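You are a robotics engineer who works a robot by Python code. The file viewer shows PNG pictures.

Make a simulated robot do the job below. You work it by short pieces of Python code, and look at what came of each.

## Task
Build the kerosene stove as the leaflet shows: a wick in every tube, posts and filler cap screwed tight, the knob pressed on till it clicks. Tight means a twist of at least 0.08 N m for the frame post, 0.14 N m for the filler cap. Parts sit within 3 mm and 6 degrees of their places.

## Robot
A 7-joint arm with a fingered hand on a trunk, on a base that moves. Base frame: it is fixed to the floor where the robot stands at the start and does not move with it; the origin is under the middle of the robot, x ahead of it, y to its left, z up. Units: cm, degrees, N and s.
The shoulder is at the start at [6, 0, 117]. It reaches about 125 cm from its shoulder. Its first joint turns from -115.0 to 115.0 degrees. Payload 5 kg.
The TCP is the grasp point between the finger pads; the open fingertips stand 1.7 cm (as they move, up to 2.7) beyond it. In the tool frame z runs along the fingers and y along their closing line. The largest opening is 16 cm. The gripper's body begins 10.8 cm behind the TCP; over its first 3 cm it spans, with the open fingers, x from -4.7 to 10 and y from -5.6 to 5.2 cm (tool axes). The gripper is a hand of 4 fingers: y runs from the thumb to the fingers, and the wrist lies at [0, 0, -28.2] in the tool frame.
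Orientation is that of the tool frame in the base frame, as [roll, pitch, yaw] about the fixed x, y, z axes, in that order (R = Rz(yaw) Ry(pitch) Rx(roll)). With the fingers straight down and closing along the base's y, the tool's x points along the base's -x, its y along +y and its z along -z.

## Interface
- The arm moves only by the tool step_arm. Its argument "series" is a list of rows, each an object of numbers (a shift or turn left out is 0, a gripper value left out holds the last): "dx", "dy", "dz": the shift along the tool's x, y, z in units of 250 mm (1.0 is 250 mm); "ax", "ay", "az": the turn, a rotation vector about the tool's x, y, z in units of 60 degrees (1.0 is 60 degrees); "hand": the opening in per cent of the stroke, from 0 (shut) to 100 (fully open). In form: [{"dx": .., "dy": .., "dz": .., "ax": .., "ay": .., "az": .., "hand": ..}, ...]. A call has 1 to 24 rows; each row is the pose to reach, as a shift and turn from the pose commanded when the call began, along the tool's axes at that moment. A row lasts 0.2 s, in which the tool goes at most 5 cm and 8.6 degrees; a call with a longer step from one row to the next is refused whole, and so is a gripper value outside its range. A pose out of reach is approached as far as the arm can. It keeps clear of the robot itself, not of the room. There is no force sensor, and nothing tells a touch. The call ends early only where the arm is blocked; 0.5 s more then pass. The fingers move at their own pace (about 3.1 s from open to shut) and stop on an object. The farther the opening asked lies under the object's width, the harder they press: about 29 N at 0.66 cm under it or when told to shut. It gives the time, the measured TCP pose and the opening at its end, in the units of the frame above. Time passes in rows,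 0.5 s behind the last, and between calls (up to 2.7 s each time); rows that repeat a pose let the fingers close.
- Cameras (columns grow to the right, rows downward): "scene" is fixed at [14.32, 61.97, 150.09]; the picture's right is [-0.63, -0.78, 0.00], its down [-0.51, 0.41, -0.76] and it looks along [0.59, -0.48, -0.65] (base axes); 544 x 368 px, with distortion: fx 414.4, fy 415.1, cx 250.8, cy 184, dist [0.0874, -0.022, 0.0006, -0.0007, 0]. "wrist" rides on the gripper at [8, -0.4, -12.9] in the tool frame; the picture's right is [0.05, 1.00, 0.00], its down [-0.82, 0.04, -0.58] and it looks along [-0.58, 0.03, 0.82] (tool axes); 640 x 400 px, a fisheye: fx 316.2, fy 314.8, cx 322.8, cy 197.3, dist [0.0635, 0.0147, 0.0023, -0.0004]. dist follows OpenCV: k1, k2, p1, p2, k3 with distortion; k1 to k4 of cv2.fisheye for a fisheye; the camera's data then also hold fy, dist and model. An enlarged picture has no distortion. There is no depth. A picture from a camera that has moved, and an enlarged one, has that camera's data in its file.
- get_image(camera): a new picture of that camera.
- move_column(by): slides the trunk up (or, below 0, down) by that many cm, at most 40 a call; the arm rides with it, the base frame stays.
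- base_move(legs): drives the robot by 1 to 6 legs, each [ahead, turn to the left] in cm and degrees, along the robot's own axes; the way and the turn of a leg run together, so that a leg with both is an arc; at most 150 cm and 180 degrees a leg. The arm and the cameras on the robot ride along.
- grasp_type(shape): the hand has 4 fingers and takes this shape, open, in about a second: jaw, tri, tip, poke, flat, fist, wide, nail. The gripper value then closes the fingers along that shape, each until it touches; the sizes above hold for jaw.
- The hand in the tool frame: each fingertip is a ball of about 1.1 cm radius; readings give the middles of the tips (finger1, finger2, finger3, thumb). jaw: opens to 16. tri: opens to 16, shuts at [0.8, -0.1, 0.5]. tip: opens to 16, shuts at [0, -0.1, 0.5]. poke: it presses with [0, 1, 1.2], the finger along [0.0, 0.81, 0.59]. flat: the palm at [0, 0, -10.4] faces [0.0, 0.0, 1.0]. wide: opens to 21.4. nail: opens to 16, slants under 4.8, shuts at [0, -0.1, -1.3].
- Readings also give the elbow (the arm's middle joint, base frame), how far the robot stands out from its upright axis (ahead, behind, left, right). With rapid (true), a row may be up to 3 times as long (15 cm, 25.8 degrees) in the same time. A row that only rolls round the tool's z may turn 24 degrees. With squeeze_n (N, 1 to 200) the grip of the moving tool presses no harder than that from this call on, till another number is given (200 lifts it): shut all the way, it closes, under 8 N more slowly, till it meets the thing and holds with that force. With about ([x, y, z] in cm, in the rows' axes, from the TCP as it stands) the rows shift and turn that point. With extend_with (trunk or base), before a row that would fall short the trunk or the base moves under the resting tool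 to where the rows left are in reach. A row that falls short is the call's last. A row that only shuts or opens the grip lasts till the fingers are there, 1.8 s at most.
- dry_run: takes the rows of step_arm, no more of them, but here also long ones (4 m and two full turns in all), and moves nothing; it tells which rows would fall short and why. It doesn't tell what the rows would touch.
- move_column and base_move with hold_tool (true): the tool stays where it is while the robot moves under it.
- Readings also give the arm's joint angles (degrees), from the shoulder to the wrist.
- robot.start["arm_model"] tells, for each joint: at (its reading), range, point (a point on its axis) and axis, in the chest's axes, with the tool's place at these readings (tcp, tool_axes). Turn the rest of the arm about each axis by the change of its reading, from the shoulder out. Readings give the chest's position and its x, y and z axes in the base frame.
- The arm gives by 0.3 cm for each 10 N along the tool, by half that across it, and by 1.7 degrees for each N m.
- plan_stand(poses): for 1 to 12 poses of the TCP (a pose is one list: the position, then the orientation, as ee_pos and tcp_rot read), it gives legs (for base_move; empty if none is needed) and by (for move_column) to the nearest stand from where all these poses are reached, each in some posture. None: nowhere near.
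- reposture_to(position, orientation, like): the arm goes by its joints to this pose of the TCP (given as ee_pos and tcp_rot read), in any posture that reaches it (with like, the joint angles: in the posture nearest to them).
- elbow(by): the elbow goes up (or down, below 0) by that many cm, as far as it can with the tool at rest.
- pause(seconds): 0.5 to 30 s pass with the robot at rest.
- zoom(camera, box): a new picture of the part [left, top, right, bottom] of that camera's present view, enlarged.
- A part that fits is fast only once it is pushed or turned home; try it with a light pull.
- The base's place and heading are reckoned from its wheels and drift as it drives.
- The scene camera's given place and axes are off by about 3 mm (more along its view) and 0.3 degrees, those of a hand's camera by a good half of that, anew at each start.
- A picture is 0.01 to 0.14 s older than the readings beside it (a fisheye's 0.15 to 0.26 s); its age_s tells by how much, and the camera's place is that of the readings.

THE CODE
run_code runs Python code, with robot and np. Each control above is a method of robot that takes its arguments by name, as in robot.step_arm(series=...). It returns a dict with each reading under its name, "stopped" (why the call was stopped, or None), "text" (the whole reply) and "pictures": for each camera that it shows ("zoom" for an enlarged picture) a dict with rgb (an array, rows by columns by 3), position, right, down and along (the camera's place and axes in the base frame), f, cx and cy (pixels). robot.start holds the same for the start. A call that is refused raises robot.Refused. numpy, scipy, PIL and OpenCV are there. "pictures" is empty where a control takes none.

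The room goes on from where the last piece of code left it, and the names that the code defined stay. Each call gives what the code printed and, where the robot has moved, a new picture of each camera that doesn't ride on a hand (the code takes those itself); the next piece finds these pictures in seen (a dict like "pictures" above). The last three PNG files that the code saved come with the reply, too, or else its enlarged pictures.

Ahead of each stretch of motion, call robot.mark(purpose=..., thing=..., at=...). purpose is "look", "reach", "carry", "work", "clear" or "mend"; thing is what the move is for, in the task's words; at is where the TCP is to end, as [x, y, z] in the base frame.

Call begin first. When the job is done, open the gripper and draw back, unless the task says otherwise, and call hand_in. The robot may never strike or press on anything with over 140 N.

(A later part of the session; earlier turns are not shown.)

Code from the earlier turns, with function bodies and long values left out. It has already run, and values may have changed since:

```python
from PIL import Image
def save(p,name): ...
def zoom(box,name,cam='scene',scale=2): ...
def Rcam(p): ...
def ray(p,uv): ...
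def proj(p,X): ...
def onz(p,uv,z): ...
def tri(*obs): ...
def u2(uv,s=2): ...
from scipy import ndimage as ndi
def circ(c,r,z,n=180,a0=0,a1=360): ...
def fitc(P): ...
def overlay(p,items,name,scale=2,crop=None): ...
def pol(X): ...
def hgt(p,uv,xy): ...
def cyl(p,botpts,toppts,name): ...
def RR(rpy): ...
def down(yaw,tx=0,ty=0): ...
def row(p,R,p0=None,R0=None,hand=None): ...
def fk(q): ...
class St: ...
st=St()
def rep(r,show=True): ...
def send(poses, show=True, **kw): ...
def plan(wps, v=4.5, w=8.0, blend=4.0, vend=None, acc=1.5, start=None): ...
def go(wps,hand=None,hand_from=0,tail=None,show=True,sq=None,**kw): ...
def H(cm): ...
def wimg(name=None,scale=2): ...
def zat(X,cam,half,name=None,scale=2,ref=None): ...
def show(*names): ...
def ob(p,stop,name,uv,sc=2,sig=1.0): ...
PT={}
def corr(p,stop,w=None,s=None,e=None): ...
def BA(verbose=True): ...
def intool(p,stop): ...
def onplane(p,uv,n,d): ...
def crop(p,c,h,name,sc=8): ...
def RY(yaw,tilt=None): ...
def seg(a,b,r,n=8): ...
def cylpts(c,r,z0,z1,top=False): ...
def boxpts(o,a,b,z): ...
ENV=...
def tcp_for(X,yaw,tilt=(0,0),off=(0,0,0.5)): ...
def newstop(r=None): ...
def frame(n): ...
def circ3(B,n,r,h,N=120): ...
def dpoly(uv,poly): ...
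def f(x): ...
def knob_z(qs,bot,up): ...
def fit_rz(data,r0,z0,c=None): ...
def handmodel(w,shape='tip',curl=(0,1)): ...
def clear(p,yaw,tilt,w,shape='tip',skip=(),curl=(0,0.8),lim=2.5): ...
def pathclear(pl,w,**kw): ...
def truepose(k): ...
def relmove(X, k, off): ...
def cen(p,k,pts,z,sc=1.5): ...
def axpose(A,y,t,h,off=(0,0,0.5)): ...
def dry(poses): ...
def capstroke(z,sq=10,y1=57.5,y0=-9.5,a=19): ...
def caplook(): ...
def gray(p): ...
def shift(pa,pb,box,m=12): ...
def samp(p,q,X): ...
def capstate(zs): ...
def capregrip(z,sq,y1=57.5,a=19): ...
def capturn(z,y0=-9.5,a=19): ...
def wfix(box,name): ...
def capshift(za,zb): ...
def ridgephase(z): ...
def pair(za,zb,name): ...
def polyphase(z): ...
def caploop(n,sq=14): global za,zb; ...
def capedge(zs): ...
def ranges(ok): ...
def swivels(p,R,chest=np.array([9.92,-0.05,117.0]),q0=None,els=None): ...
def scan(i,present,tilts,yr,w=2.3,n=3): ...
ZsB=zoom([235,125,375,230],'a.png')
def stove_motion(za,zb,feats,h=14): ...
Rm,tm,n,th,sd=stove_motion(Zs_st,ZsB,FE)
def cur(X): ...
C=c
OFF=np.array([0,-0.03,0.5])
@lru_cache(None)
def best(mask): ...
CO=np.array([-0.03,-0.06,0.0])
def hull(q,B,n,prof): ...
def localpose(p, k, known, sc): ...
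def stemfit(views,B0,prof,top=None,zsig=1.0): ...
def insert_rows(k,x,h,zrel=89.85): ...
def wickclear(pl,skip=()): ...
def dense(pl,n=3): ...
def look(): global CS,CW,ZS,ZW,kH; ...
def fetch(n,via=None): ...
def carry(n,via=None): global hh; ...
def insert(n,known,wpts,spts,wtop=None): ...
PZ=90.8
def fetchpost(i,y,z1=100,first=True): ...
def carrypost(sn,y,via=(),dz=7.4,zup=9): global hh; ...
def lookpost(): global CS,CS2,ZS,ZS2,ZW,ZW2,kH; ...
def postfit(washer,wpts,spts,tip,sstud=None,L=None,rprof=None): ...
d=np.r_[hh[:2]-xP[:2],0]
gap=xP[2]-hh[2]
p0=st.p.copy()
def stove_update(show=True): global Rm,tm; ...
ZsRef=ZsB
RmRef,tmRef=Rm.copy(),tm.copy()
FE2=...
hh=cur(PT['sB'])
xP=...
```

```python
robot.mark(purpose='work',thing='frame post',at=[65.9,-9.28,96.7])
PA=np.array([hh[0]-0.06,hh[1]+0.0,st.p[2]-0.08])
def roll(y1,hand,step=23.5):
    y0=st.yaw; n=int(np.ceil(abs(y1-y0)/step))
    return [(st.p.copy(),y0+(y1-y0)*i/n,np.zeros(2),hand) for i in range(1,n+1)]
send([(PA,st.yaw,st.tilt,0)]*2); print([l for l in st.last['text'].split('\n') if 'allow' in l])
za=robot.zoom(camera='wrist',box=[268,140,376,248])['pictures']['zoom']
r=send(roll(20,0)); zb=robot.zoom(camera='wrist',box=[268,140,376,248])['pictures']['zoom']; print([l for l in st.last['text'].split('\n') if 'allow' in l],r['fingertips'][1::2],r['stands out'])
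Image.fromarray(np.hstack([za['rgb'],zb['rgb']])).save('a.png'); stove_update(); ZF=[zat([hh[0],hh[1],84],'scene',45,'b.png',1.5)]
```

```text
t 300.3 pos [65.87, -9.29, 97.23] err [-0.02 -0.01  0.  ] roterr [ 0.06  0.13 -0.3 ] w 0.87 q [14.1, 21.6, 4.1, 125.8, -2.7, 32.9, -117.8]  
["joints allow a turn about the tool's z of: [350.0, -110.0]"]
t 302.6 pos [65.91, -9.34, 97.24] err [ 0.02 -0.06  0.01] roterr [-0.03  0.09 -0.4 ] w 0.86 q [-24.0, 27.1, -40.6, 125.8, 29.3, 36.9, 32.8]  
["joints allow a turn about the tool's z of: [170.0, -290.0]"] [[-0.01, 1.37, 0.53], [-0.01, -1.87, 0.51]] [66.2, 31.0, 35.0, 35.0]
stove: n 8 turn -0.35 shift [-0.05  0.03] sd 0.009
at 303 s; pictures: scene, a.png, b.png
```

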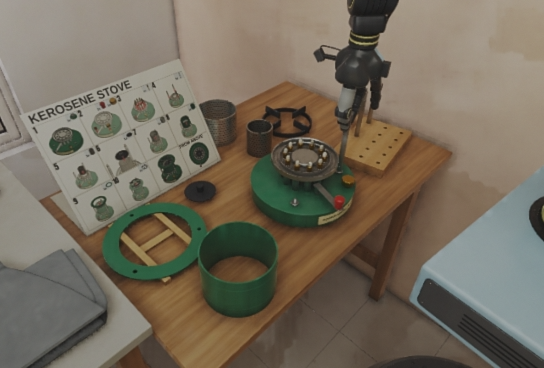

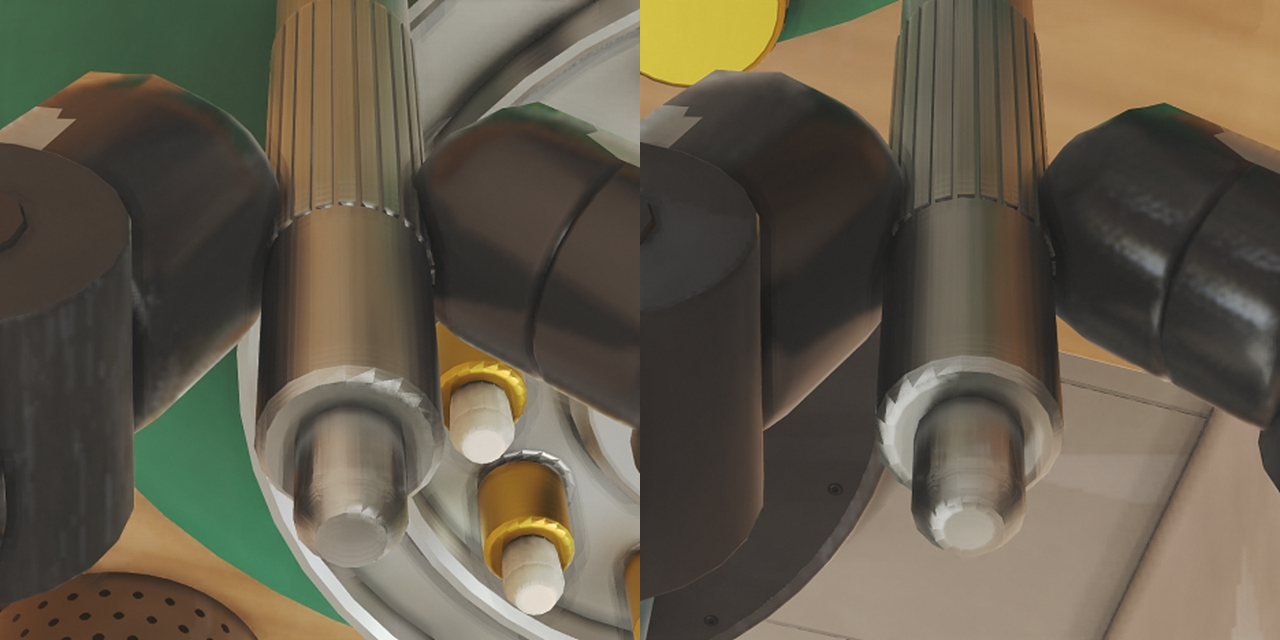

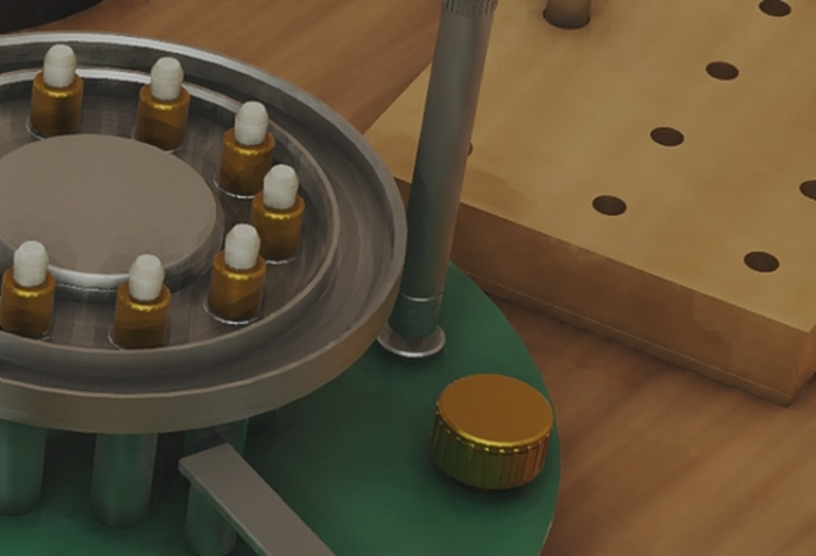

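```python
def ringz(z,X,z0=82.3,z1=84.3,r=0.68):
    q=corr(z,'s'); a0=np.arctan2(q['position'][1]-X[1],q['position'][0]-X[0]); ang=a0+np.radians(np.linspace(-35,35,15)); zz=np.arange(z0,z1,0.005)
    prof=np.array([samp(z,q,np.c_[X[0]+r*np.cos(ang),X[1]+r*np.sin(ang),np.full(15,v)]).mean() for v in zz]); prof=ndi.gaussian_filter1d(prof,8)-ndi.gaussian_filter1d(prof,50)
    return round(float(zz[prof.argmax()]),3),round(float(prof.max()),1)
def postz(name='b.png'):
    z=zat([hh[0],hh[1],84],'scene',45,name,1.5); return ringz(z,hh)
def poststroke(y1=232,y0=-92,sq=6,dz=-0.1):
    o=H(2.6); p=st.p+[0,0,dz]
    send([(st.p.copy(),st.yaw,np.zeros(2),o)]+roll(y1,o)+[(p,y1,np.zeros(2),o),(p,y1,np.zeros(2),0)],squeeze_n=sq); so=st.last['stands out']
    za=robot.zoom(camera='wrist',box=[268,140,376,248])['pictures']['zoom']
    send(roll(y0,0)); zb=robot.zoom(camera='wrist',box=[268,140,376,248])['pictures']['zoom']
    Image.fromarray(np.hstack([za['rgb'][:,160:500],zb['rgb'][:,160:500]])).save('a.png'); stove_update(); v=postz(); print('ring',v,so,st.last['stands out']); return v[0]
print(ringz(ZS,hh),ringz(ZF[0],hh))
send(roll(-92,0)); print(postz(),st.last['stands out'],st.last['elbow'])
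poststroke()
```

```text
(83.495, 25.7) (83.435, 25.3)
t 304.1 pos [65.88, -9.43, 97.3] err [-0.01 -0.15  0.07] roterr [-0.21 -0.19 -0.2 ] w 0.86 q [-41.8, 40.1, -65.4, 125.9, 51.6, 48.1, 124.7]  
(83.405, 25.8) [63.4, 31.0, 35.0, 35.0] [43.7, 19.39, 154.09]
t 310.5 pos [65.99, -9.35, 97.01] err [ 0.1  -0.07 -0.12] roterr [-0.16  0.12 -0.1 ] w 0.87 q [21.2, 22.2, 12.4, 125.8, -8.8, 32.9, -144.3]  
t 314.0 pos [65.91, -9.33, 97.11] err [ 0.02 -0.05 -0.02] roterr [ 0.1 -0.  -0.6] w 0.82 q [-41.9, 40.6, -65.7, 125.8, 52.2, 48.6, 124.7]  
stove: n 8 turn -0.38 shift [-0.05  0.02] sd 0.011
ring (83.32, 26.8) [62.7, 31.0, 35.0, 35.0] [63.5, 31.0, 35.0, 35.0]
at 314 s; pictures: scene, a.png, b.png
```

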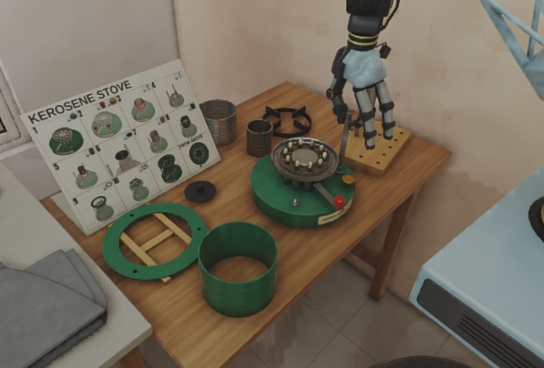

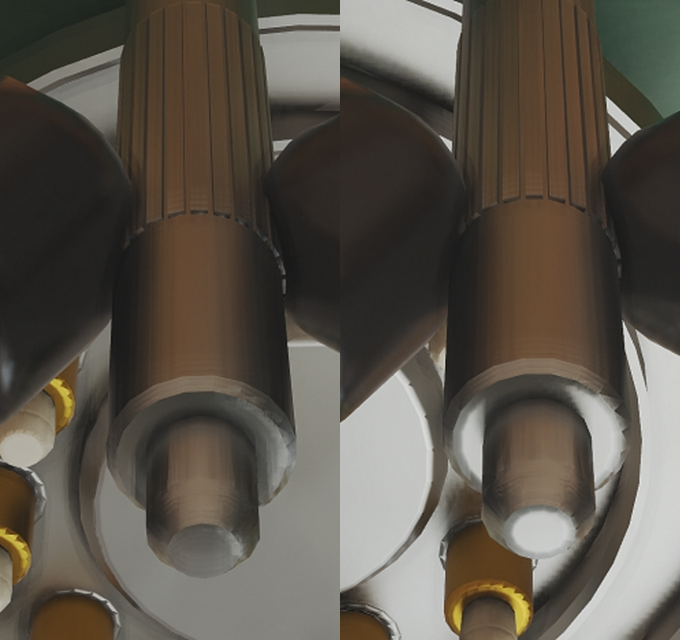

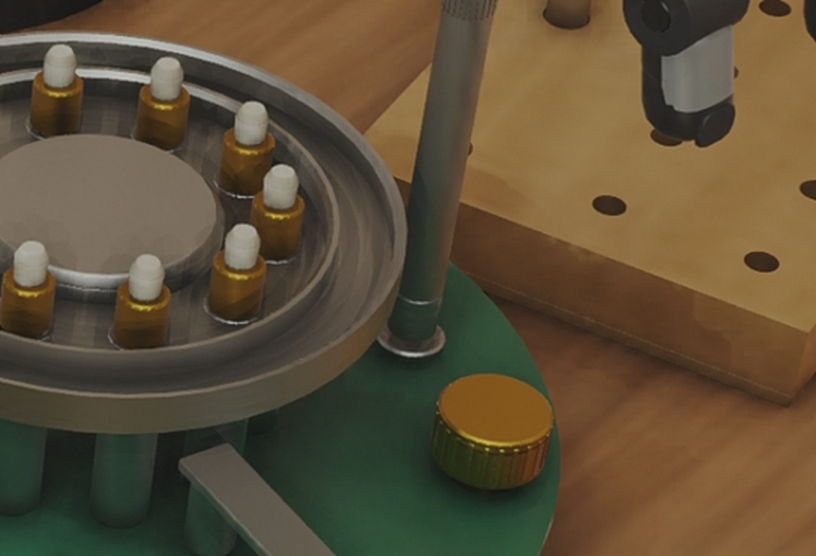

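```python
prev=83.32
for i in range(3):
    v=poststroke(250,-110)
    if prev-v<0.07: break
    prev=v
```

```text
t 320.2 pos [65.84, -9.38, 96.87] err [-0.05 -0.1  -0.16] roterr [-0.09  0.03 -0.1 ] w 0.98 q [24.5, 22.5, 16.1, 126.0, -11.4, 32.9, -159.9]  
t 324.1 pos [66.0, -9.42, 96.97] err [ 0.11 -0.14 -0.06] roterr [ 0.19 -0.07 -0.3 ] w 0.8 q [-43.6, 43.7, -68.9, 125.8, 55.8, 51.5, 139.3]  
stove: n 8 turn -0.39 shift [-0.05  0.02] sd 0.011
ring (83.22, 23.3) [63.4, 31.0, 35.0, 35.0] [63.4, 31.0, 35.0, 35.0]
t 330.9 pos [66.01, -9.37, 96.84] err [ 0.12 -0.09 -0.09] roterr [-0.16 -0.15 -0.1 ] w 0.97 q [23.9, 22.6, 15.6, 125.9, -11.3, 32.6, -159.8]  
t 334.8 pos [65.85, -9.39, 96.95] err [-0.04 -0.11  0.02] roterr [ 0.03  0.09 -0.4 ] w 0.94 q [-44.0, 44.1, -69.4, 125.8, 55.9, 51.8, 139.6]  
stove: n 8 turn -0.39 shift [-0.05  0.02] sd 0.012
ring (83.115, 21.6) [63.4, 31.0, 35.0, 35.0] [63.4, 31.0, 35.0, 35.0]
t 341.5 pos [65.84, -9.36, 96.71] err [-0.05 -0.08 -0.12] roterr [-0.19  0.07 -0.3 ] w 0.89 q [24.0, 22.7, 15.7, 125.9, -11.5, 32.7, -159.6]  
t 345.3 pos [65.88, -9.55, 96.93] err [-0.01 -0.27  0.1 ] roterr [-0.26 -0.12 -0.3 ] w 0.7 q [-44.0, 44.4, -69.5, 126.0, 56.4, 51.5, 138.9]  
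stove: n 8 turn -0.39 shift [-0.05  0.02] sd 0.012
ring (83.085, 25.8) [63.4, 31.0, 35.0, 35.0] [63.3, 31.0, 35.0, 35.0]
at 345 s; pictures: scene, a.png, b.png
```

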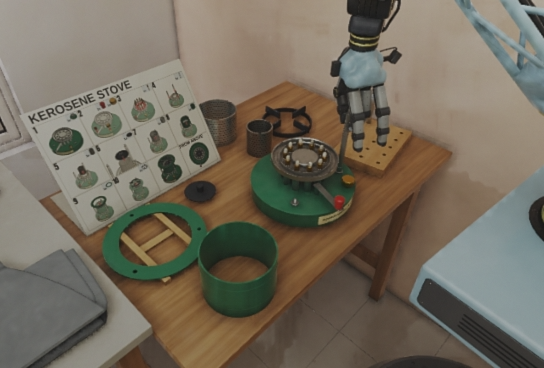

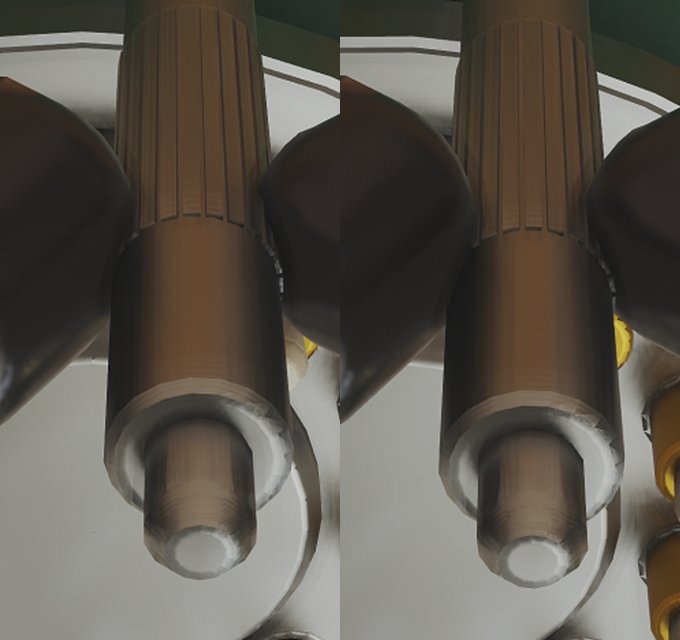

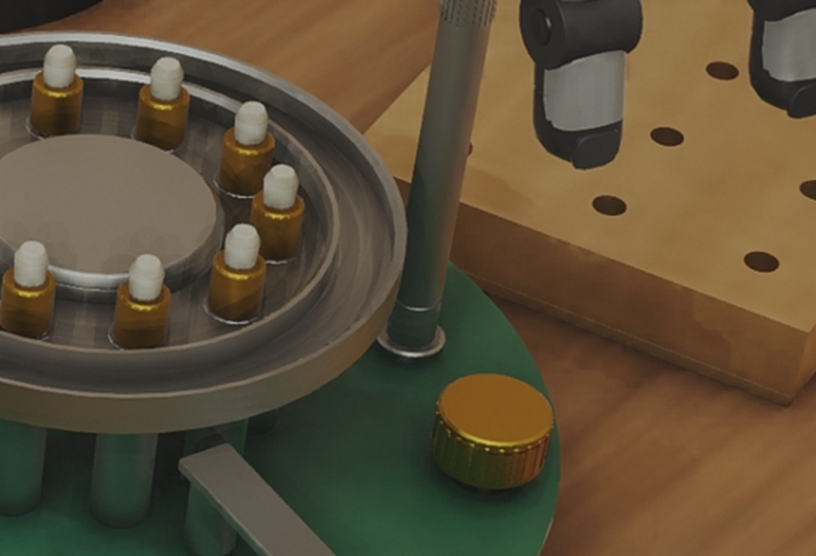

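```python
def knurl(z,X,z0=93.2,z1=95.5):
    q=corr(z,'s'); a0=np.arctan2(q['position'][1]-X[1],q['position'][0]-X[0]); return None
def tighten(y1=240,y0=190,sq=17):
    o=H(2.6); p=st.p.copy()
    send([(p,st.yaw,np.zeros(2),o)]+roll(y1,o)+[(p,y1,np.zeros(2),o),(p,y1,np.zeros(2),0)],squeeze_n=sq)
    za=robot.zoom(camera='wrist',box=[268,140,376,248])['pictures']['zoom']; f0=st.last['fingertips'][1::2]
    send(roll(y0,0,13)); zb=robot.zoom(camera='wrist',box=[268,140,376,248])['pictures']['zoom']
    Image.fromarray(np.hstack([za['rgb'][:,160:500],zb['rgb'][:,160:500]])).save('a.png'); stove_update(); print('ring',postz(),f0,st.last['fingertips'][1::2])
tighten()
```

```text
t 352.5 pos [65.78, -9.41, 96.69] err [-0.11 -0.13 -0.14] roterr [ 0.05  0.09 -0.2 ] w 0.98 q [21.7, 22.5, 12.9, 125.9, -9.2, 32.6, -151.8]  
t 353.8 pos [65.61, -9.27, 96.86] err [-0.28  0.01  0.03] roterr [ 0.16  0.23 -0.2 ] w 0.92 q [12.1, 22.0, 1.7, 126.0, -1.0, 32.4, -109.4]  
stove: n 8 turn -0.35 shift [-0.05  0.01] sd 0.014
ring (83.105, 26.3) [[0.05, 1.49, 0.64], [0.01, -1.62, 0.33]] [[0.05, 1.49, 0.64], [0.04, -1.47, 0.35]]
at 354 s; pictures: scene, a.png, b.png
```

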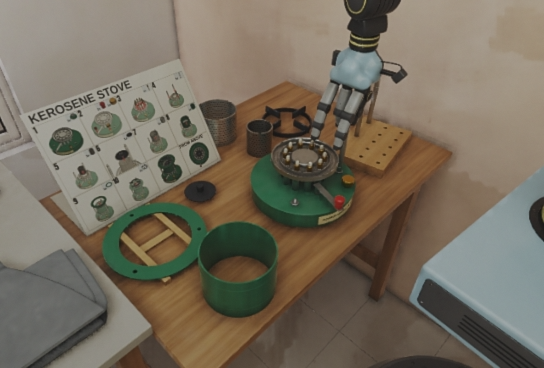

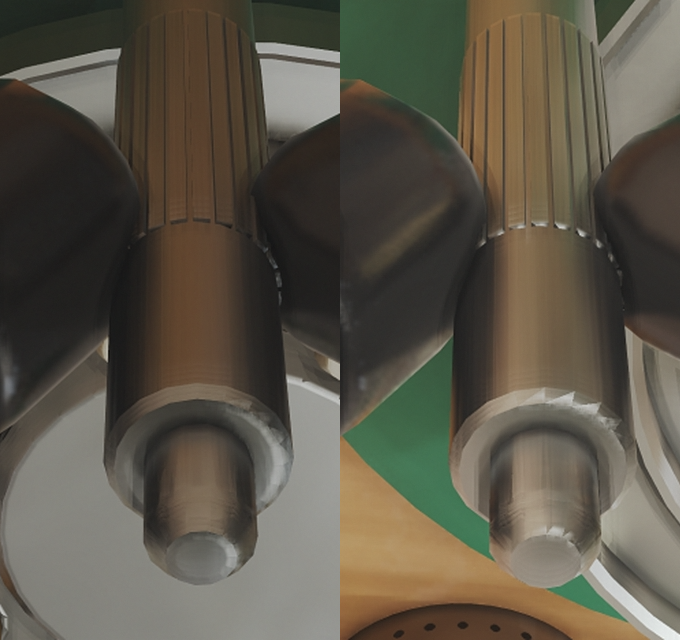

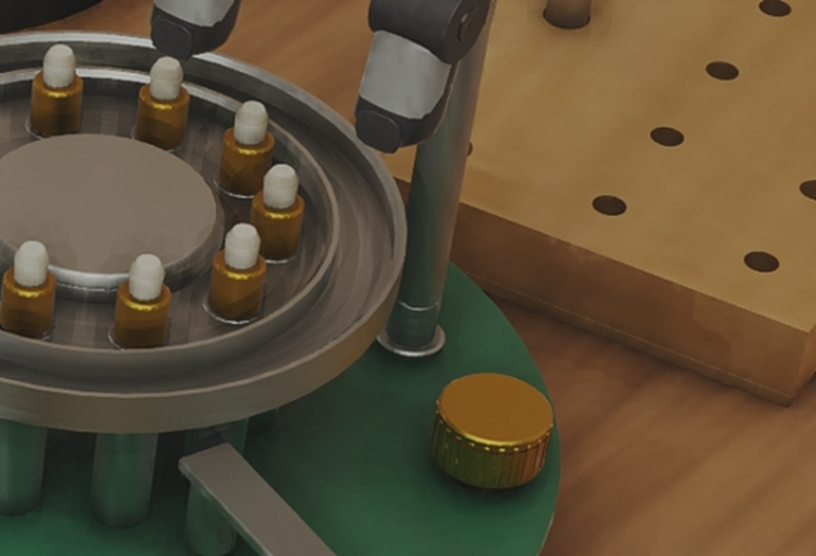

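```python
def grooves(z):
    g=gray(z); out=[]
    rows=np.arange(120,190); 
    # post centre and half width from the shoulder geometry
    line=g[150:200,250:450].mean(0); d=ndi.gaussian_filter1d(line,4)-ndi.gaussian_filter1d(line,0.8)
    pk=[i+250 for i in range(2,198) if d[i]>d[i-1] and d[i]>=d[i+1] and d[i]>2.5]
    return pk
def twist(d):
    za=robot.zoom(camera='wrist',box=[268,140,376,248])['pictures']['zoom']
    send(roll(st.yaw-d,0,10)); zb=robot.zoom(camera='wrist',box=[268,140,376,248])['pictures']['zoom']
    Image.fromarray(np.vstack([za['rgb'][130:290,230:470],zb['rgb'][130:290,230:470]])).resize((720,960),Image.BICUBIC).save('a.png'); print(grooves(za),grooves(zb)); stove_update()
twist(27)
```

```text
t 354.9 pos [65.85, -9.27, 96.84] err [-0.04  0.01  0.01] roterr [ 0.25  0.13 -0.4 ] w 0.92 q [6.7, 22.0, -4.5, 125.8, 3.2, 32.5, -86.2]  
[291, 305, 323, 344, 371, 391, 408, 421, 430] [284, 292, 299, 318, 341, 368, 389, 406, 419]
stove: n 8 turn -0.42 shift [-0.05 -0.01] sd 0.011
at 355 s; pictures: scene, a.png
```

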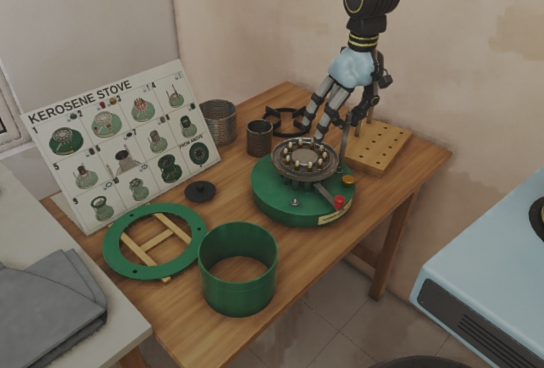

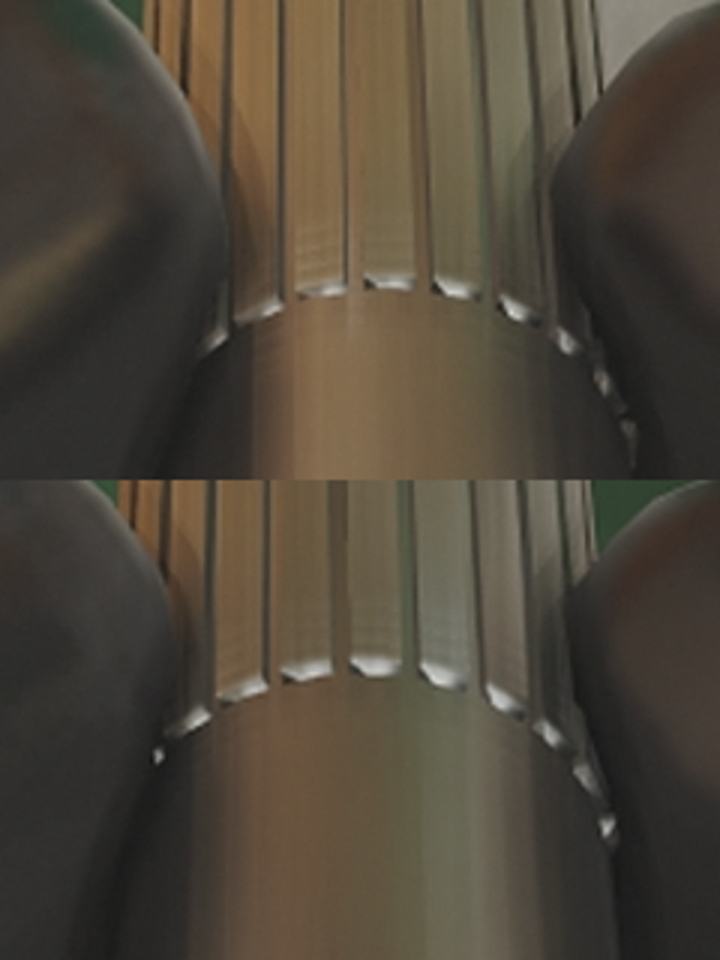

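```python
def postenv(sn): X=cur(PT[sn]); return np.vstack([cylpts(X,0.7,82,99.0,True),cylpts(X,0.35,99,100,True)])
PB=postenv('sB')
def fetchpost(i,y,z1,addenv):
    w=PT[f'p{i}']; g=tcp_for([w[0],w[1],PZ],y,(0,0),OFF)-CO; ENV.update(addenv)
    wps=[(np.r_[st.p[:2],z1],st.yaw,st.tilt),(np.r_[g[:2],z1-1],y,(0,0)),(g+[0,0,2.2],y,(0,0))]
    pl=plan(wps,blend=[2,3],w=8.4,vend=1.6,acc=1.6)+[(g+[0,0,d],y,np.zeros(2)) for d in (1.0,0.3,0)]
    c=pathclear(dense(pl),2.9,curl=(0,),lim=1.5,skip=('platefloor',)); print(len(pl),c)
    if min(c.values(),default=1)<0.45: raise RuntimeError('check')
    send([(st.p,st.yaw,st.tilt,H(2.9))],show=False)
    robot.mark(purpose='reach',thing='frame post',at=g.tolist()); ENV.pop(f'p{i}')
    r=send([(p,yy,tt,H(2.9)) for p,yy,tt in pl]+[(g,y,(0,0),H(2.9)),(g,y,(0,0),0),(g,y,(0,0),0)],squeeze_n=5); print(r['fingertips'][1::2],r['stands out'])
    if not 0.6<r['gripper_width']<1.5: raise RuntimeError('no post')
fetchpost(1,160,104,{'PB':PB})
carrypost('sC',110,via=[((83,-9),130)])
```

```text
14 {'PB': 0.75, 'p1': 0.67}
t 361.6 pos [76.27, -29.09, 91.24] err [ 0.   -0.12 -0.06] roterr [ 0.13  0.06 -0.  ] w 0.97 q [20.3, 39.5, -7.2, 102.2, 7.3, 38.7, -101.7]  
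[[0.02, 1.58, 0.59], [-0.01, -1.65, 0.36]] [74.4, 31.0, 35.0, 36.5]
17 {} {}
t 365.5 pos [80.26, 0.87, 98.86] err [-0.03  0.01  0.16] roterr [0.03 0.22 0.2 ] w 0.91 q [-14.5, 32.4, -17.9, 105.3, 13.7, 44.5, -30.8]  
[[0.02, 1.58, 0.59], [-0.01, -1.65, 0.36]] [82.9, 31.0, 35.0, 35.0]
stud at [[331.75 312.28]
 [331.71 292.04]] [783.92 507.65]
at 365 s; pictures: scene, a.png, b.png
```

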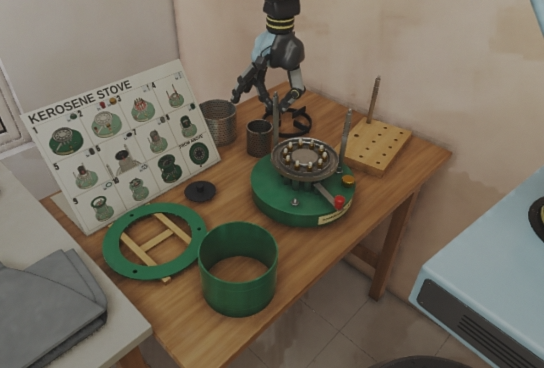

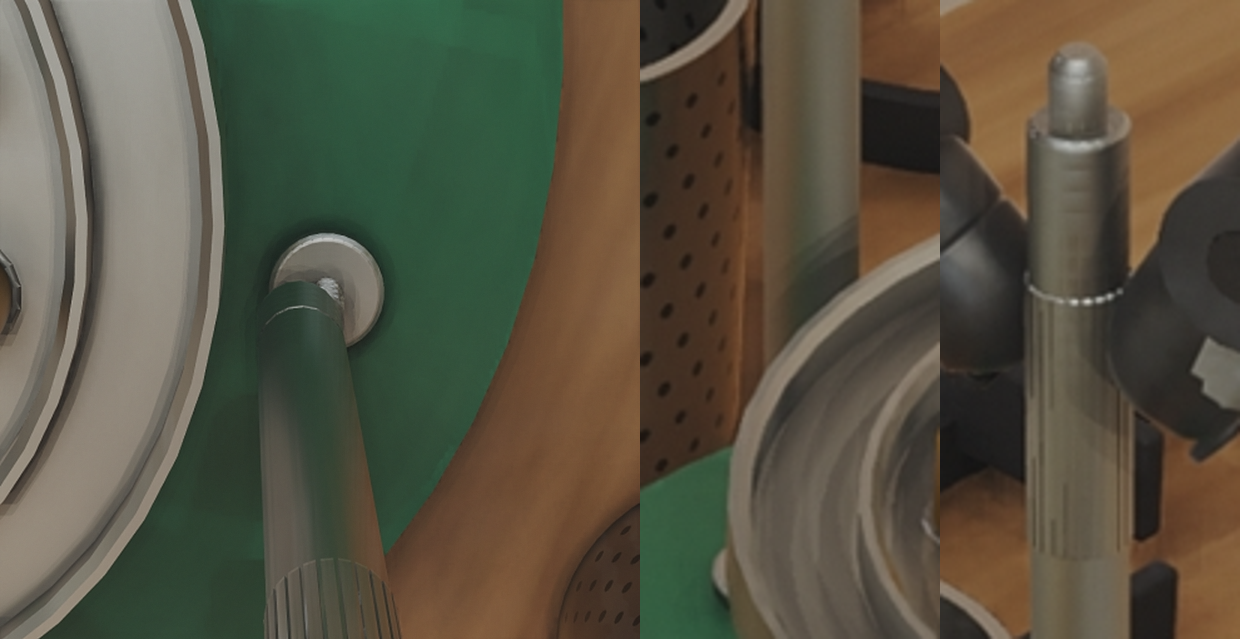

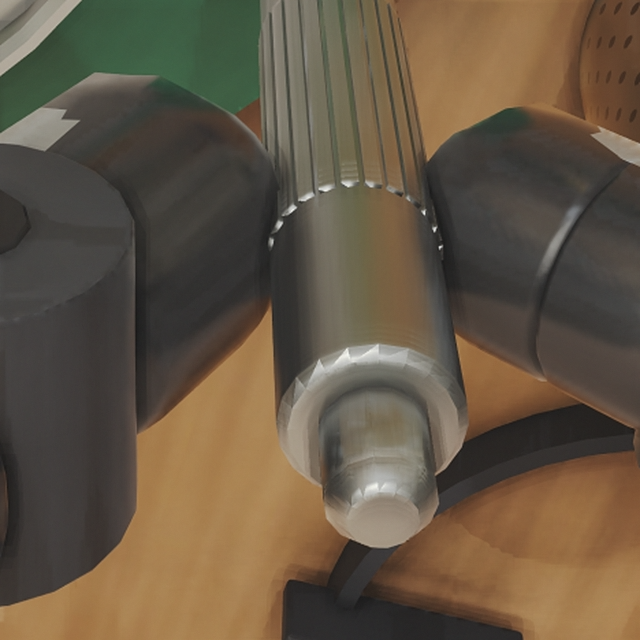

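```python
xP=postfit((328,291),[(299,281),(258,322),(342,322),(265,590),(392,580)],[(762,20),(861,20),(764,330),(859,250)],(383,519),None,L=18.25)
print(xP,hh,st.p,st.yaw,st.tilt)
```

```text
corr [ 0.05  0.01  0.    0.01 -0.04  0.  ] foot [79.75  0.71 83.98] offset [0.48 0.08] gap 1.09 tilt [2.27 1.4 ] L 18.25 contact in tool [0.17 0.08 0.5 ] rms 0.96
[79.75  0.71 83.98  0.04  0.02 18.25] [80.23  0.79 82.89] [80.29  0.86 98.7 ] 110.0 [0. 0.]
at 365 s; pictures: none, as the robot has not moved
```

```python
im=Image.open('a.png'); im.save('c.png')
```

```text
at 365 s; pictures: c.png
```

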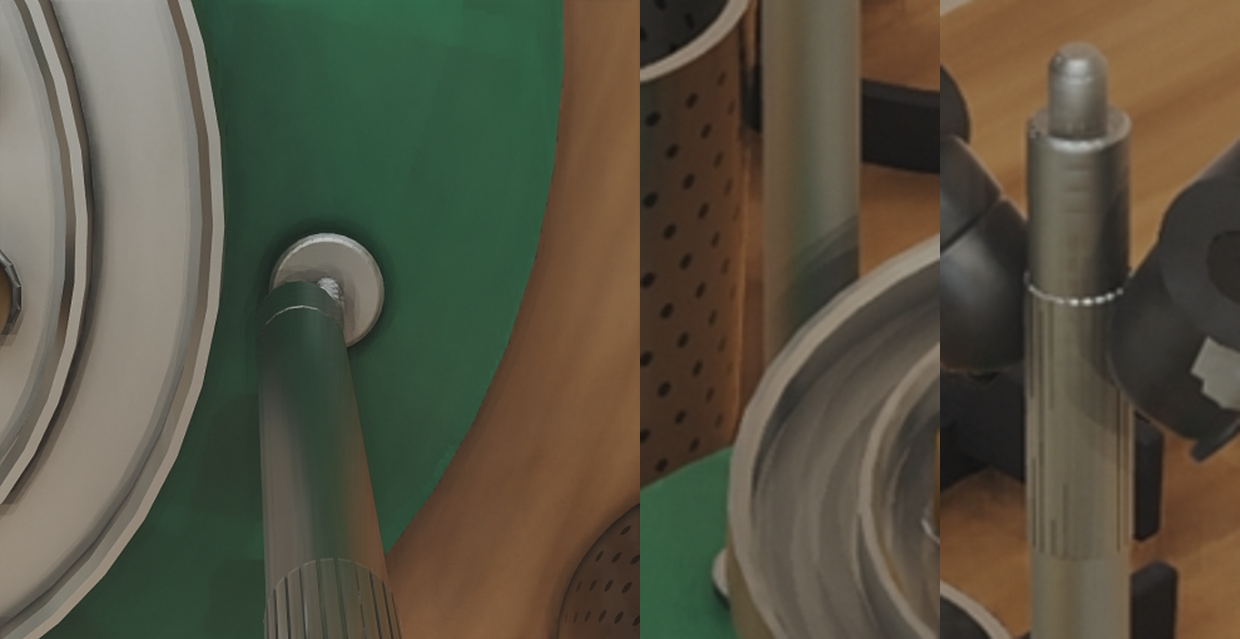

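```python
robot.mark(purpose='carry',thing='frame post',at=[80.3,0.8,97.0])
d=hh[:2]-xP[:2]
p0=st.p.copy()
send([(p0+np.r_[d*0.6,-0.25],110,np.zeros(2),0),(p0+np.r_[d,-0.6],110,np.zeros(2),0)])
lookpost()
```

```text
t 366.4 pos [80.9, 0.74, 98.08] err [ 0.14 -0.2  -0.02] roterr [0.03 0.22 0.2 ] w 0.91 q [-14.2, 33.3, -17.6, 104.7, 14.0, 44.2, -31.0]  
stud at [[333.97 316.86]
 [335.02 296.55]] [783.92 507.65]
at 366 s; pictures: scene, a.png, b.png
```

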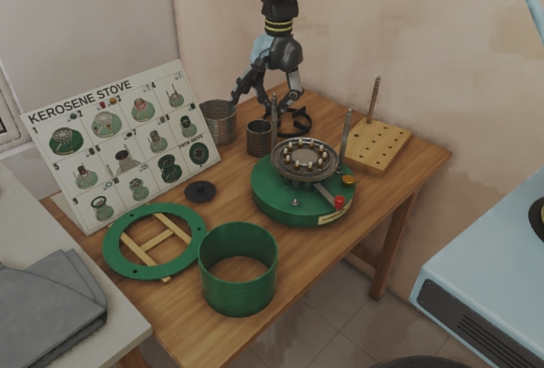

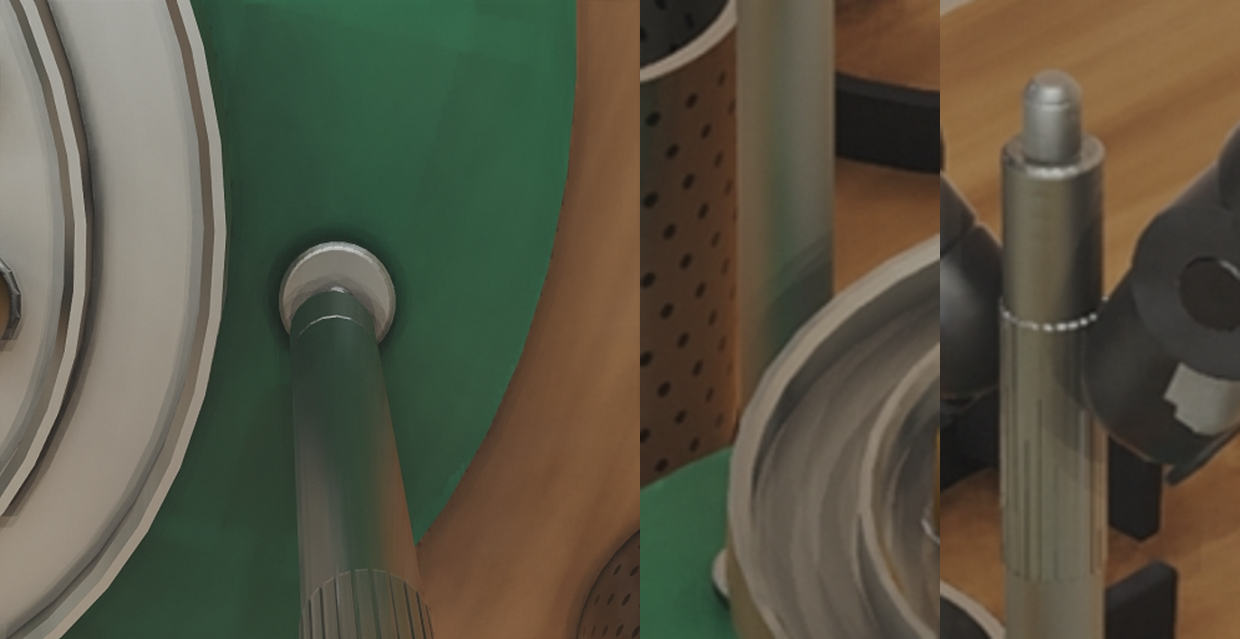

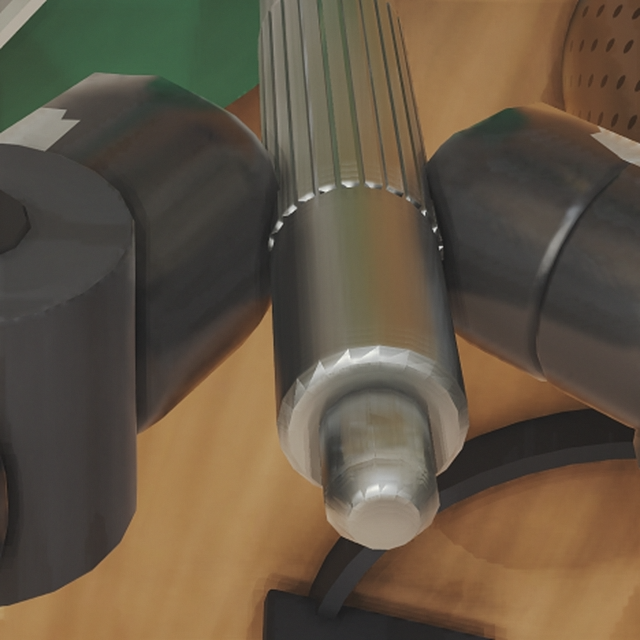

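```python
xP=postfit((337,299),[(334,291),(290,332),(377,328),(301,590),(428,585)],[(735,20),(835,20),(738,330),(833,250)],(383,519),None,L=18.25)
Image.fromarray(ZW['rgb'][220:380,260:420]).resize((800,800),Image.BICUBIC).save('a.png')
```

```text
corr [-0.03  0.02 -0.01  0.01  0.03 -0.  ] foot [80.23  0.72 83.42] offset [-0.01  0.07] gap 0.52 tilt [2.43 1.27] L 18.24 contact in tool [0.27 0.07 0.5 ] rms 1.31
at 366 s; pictures: a.png
```

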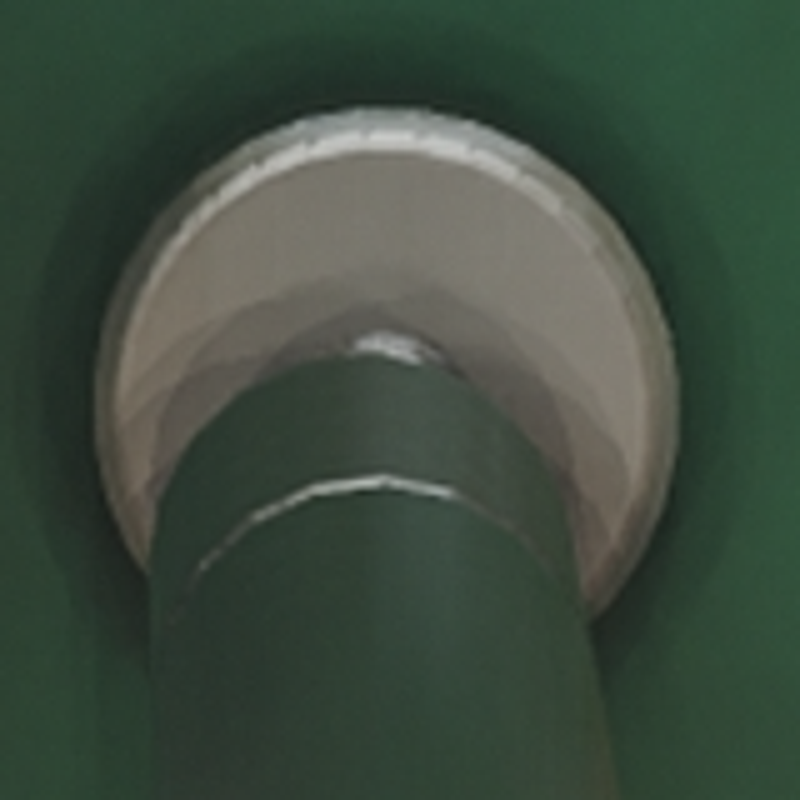

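```python
p0=st.p.copy(); z=np.zeros(2)
d=np.array([0,0.06]); v=-np.tan(np.radians([2.35,1.33]))*14.2
send([(p0+np.r_[d,-0.35],110,z,0),(p0+np.r_[d,-0.7],110,z,0),(p0+np.r_[d+v*0.15,-1.0],110,z,0),(p0+np.r_[d+v*0.6,-1.2],110,z,0),(p0+np.r_[d+v,-1.3],110,z,0)])
print(st.p,st.last['fingertips'][1::2])
lookpost()
```

```text
t 367.8 pos [80.19, 0.58, 97.08] err [ 0.01 -0.09  0.28] roterr [ 0.03 -0.09  0.3 ] w 0.93 q [-13.8, 33.6, -17.2, 105.8, 14.2, 42.7, -31.5]  
[80.18  0.67 96.8 ] [[0.02, 1.54, 0.56], [0.01, -1.84, 0.41]]
stud at [[326.17 311.27]
 [325.51 289.17]] [783.92 507.65]
at 368 s; pictures: scene, a.png, b.png
```

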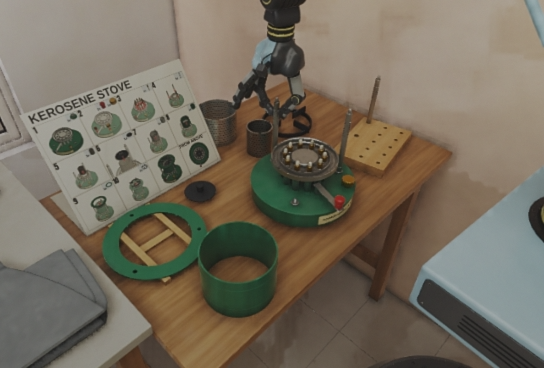

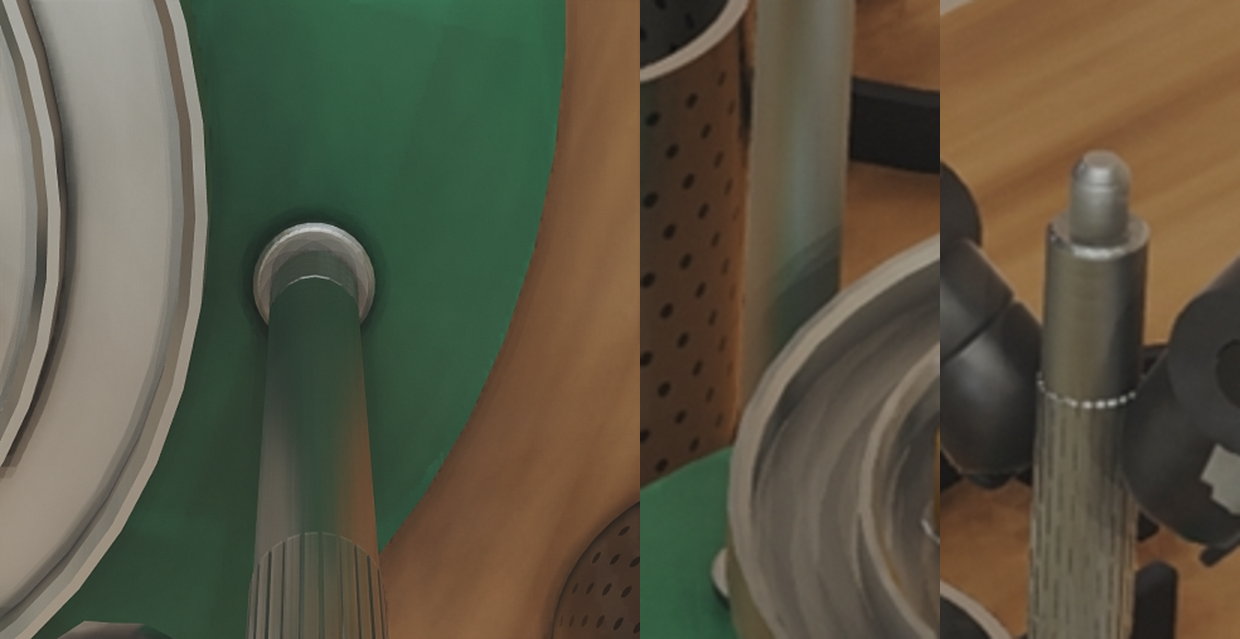

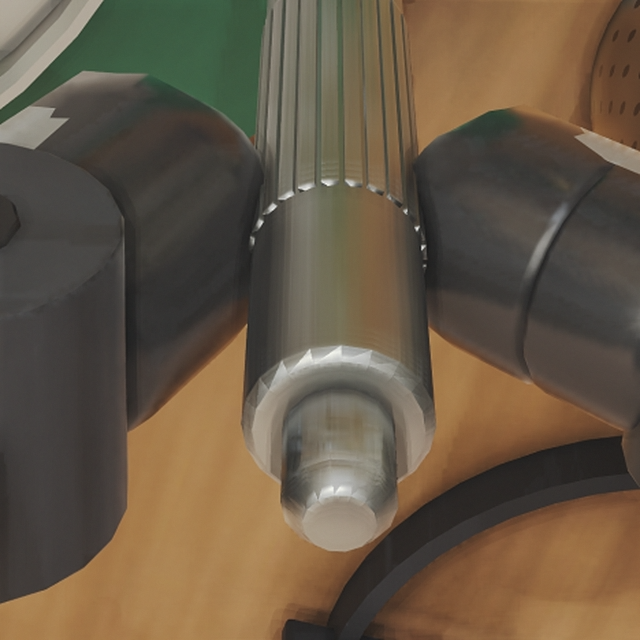

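```python
xP=postfit((314,282),[(315,251),(271,295),(359,295),(254,560),(379,560)],[(757,20),(853,20),(746,330),(843,230)],(340,521),None,L=18.25)
def tipz(show='b.png'):
    # height of the beaded ring at the top of the knurl
    z=zat([hh[0],hh[1],97.5],'scene',45,show,1.5); return ringz(z,hh,95.0,98.6,0.65)
print(tipz())
for s in ['sB']:
    X=cur(PT[s]); z=zat([X[0],X[1],97.5],'scene',45); print(ringz(z,X,95.0,98.6,0.65), ringz(z,X,98.0,99.5,0.65))
z=zat([hh[0],hh[1],97.5],'scene',45);print(ringz(z,hh,98.0,100,0.65))
```

```text
corr [ 0.16 -0.02  0.02 -0.02 -0.13 -0.  ] foot [80.2   0.83 82.43] offset [ 0.02 -0.03] gap -0.47 tilt [-0.19 -0.01] L 18.24 contact in tool [ 0.31 -0.1   0.5 ] rms 0.81
(97.1, 25.0)
(96.665, 22.3) (98.985, 44.1)
(99.42, 41.0)
at 368 s; pictures: b.png
```

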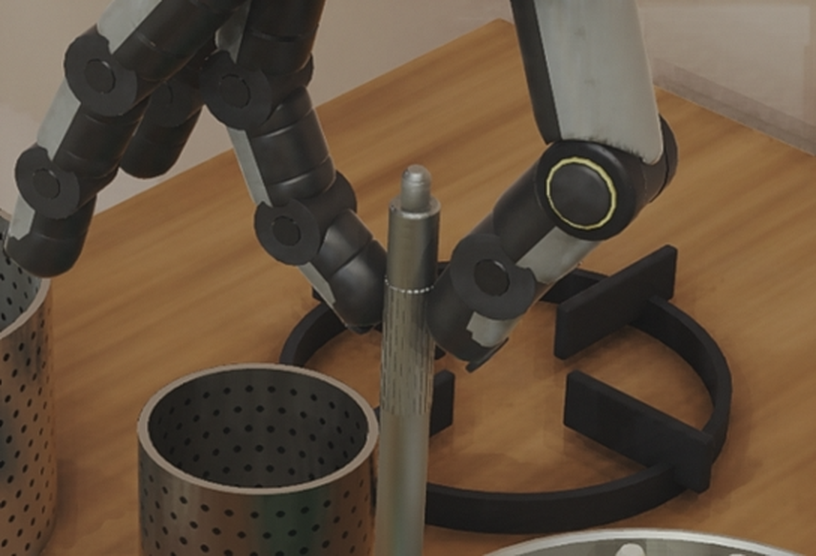

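```python
def postz(name='b.png'):
    z=zat([hh[0],hh[1],97.5],'scene',45,name,1.5); return ringz(z,hh,96.0,97.6,0.65)+ringz(z,hh,98.5,99.9,0.65)
robot.mark(purpose='work',thing='frame post',at=[hh[0],hh[1],96.7])
p=np.r_[hh[:2]+[-0.04,0.04],96.95]
send([(p,110,np.zeros(2),0)]+[(p,y,t,h) for _,y,t,h in roll(-110,0)])
print(postz(),st.last['stands out'],st.last['fingertips'][1::2])
```

```text
t 370.6 pos [80.26, 0.81, 97.11] err [ 0.07 -0.02  0.16] roterr [0.29 0.21 0.  ] w 0.88 q [-45.7, 53.8, -66.0, 105.8, 57.1, 61.8, 156.3]  
(97.42, 3.0, 99.9, 32.4) [77.7, 31.0, 36.4, 35.0] [[0.0, 1.69, 0.66], [0.01, -1.71, 0.4]]
at 371 s; pictures: scene, b.png
```

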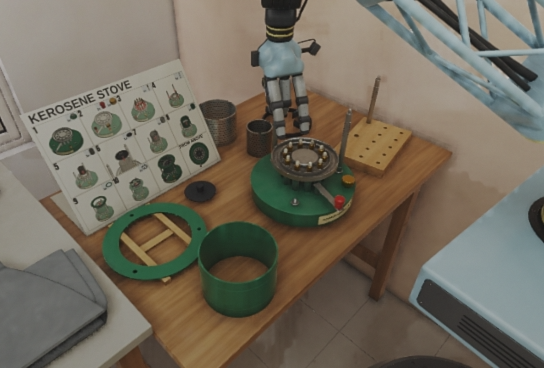

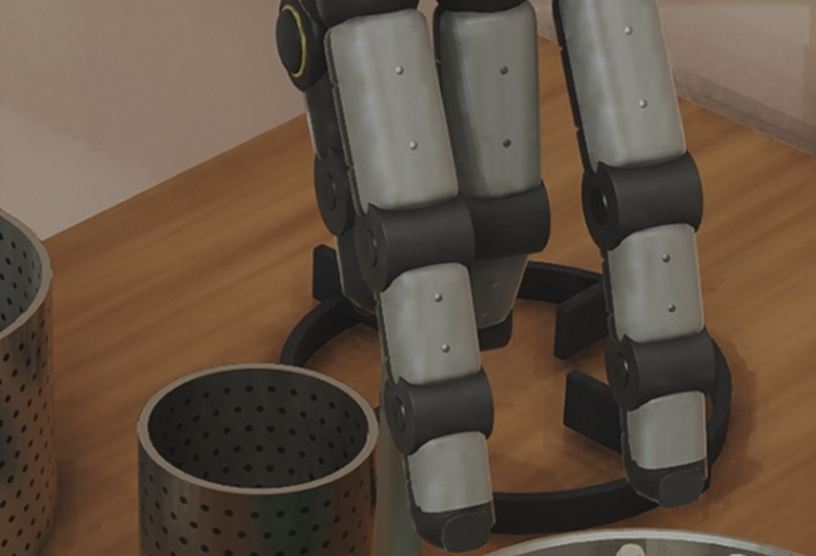

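```python
def poststroke(y1=232,y0=-92,sq=6,dz=-0.1):
    o=H(2.6); p=st.p+[0,0,dz]
    send([(st.p.copy(),st.yaw,np.zeros(2),o)]+roll(y1,o)+[(p,y1,np.zeros(2),o),(p,y1,np.zeros(2),0)],squeeze_n=sq); so=st.last['stands out']
    za=robot.zoom(camera='wrist',box=[268,140,376,248])['pictures']['zoom']
    send(roll(y0,0)); zb=robot.zoom(camera='wrist',box=[268,140,376,248])['pictures']['zoom']
    Image.fromarray(np.hstack([za['rgb'][:,160:500],zb['rgb'][:,160:500]])).save('a.png'); stove_update(); v=postz(); print('ring',v,so,st.last['stands out'],st.last['fingertips'][1::2]); return v[0]
poststroke(250,-110,dz=-0.05)
```

```text
t 377.4 pos [80.22, 0.73, 96.83] err [ 0.03 -0.1  -0.07] roterr [ 0.03  0.09 -0.  ] w 0.87 q [11.6, 33.5, 16.0, 105.9, -13.1, 42.3, -148.5]  
t 381.9 pos [80.22, 0.68, 96.87] err [ 0.03 -0.15 -0.03] roterr [ 0.03 -0.22  0.1 ] w 0.81 q [-45.9, 53.8, -66.2, 106.1, 57.5, 61.3, 155.9]  
stove: n 8 turn -0.34 shift [-0.05 -0.01] sd 0.014
ring (97.1, 11.1, 99.9, 30.0) [77.7, 31.0, 35.0, 35.0] [77.6, 31.0, 36.5, 35.0] [[-0.08, 1.62, 0.68], [-0.03, -1.64, 0.26]]
at 382 s; pictures: scene, a.png, b.png
```

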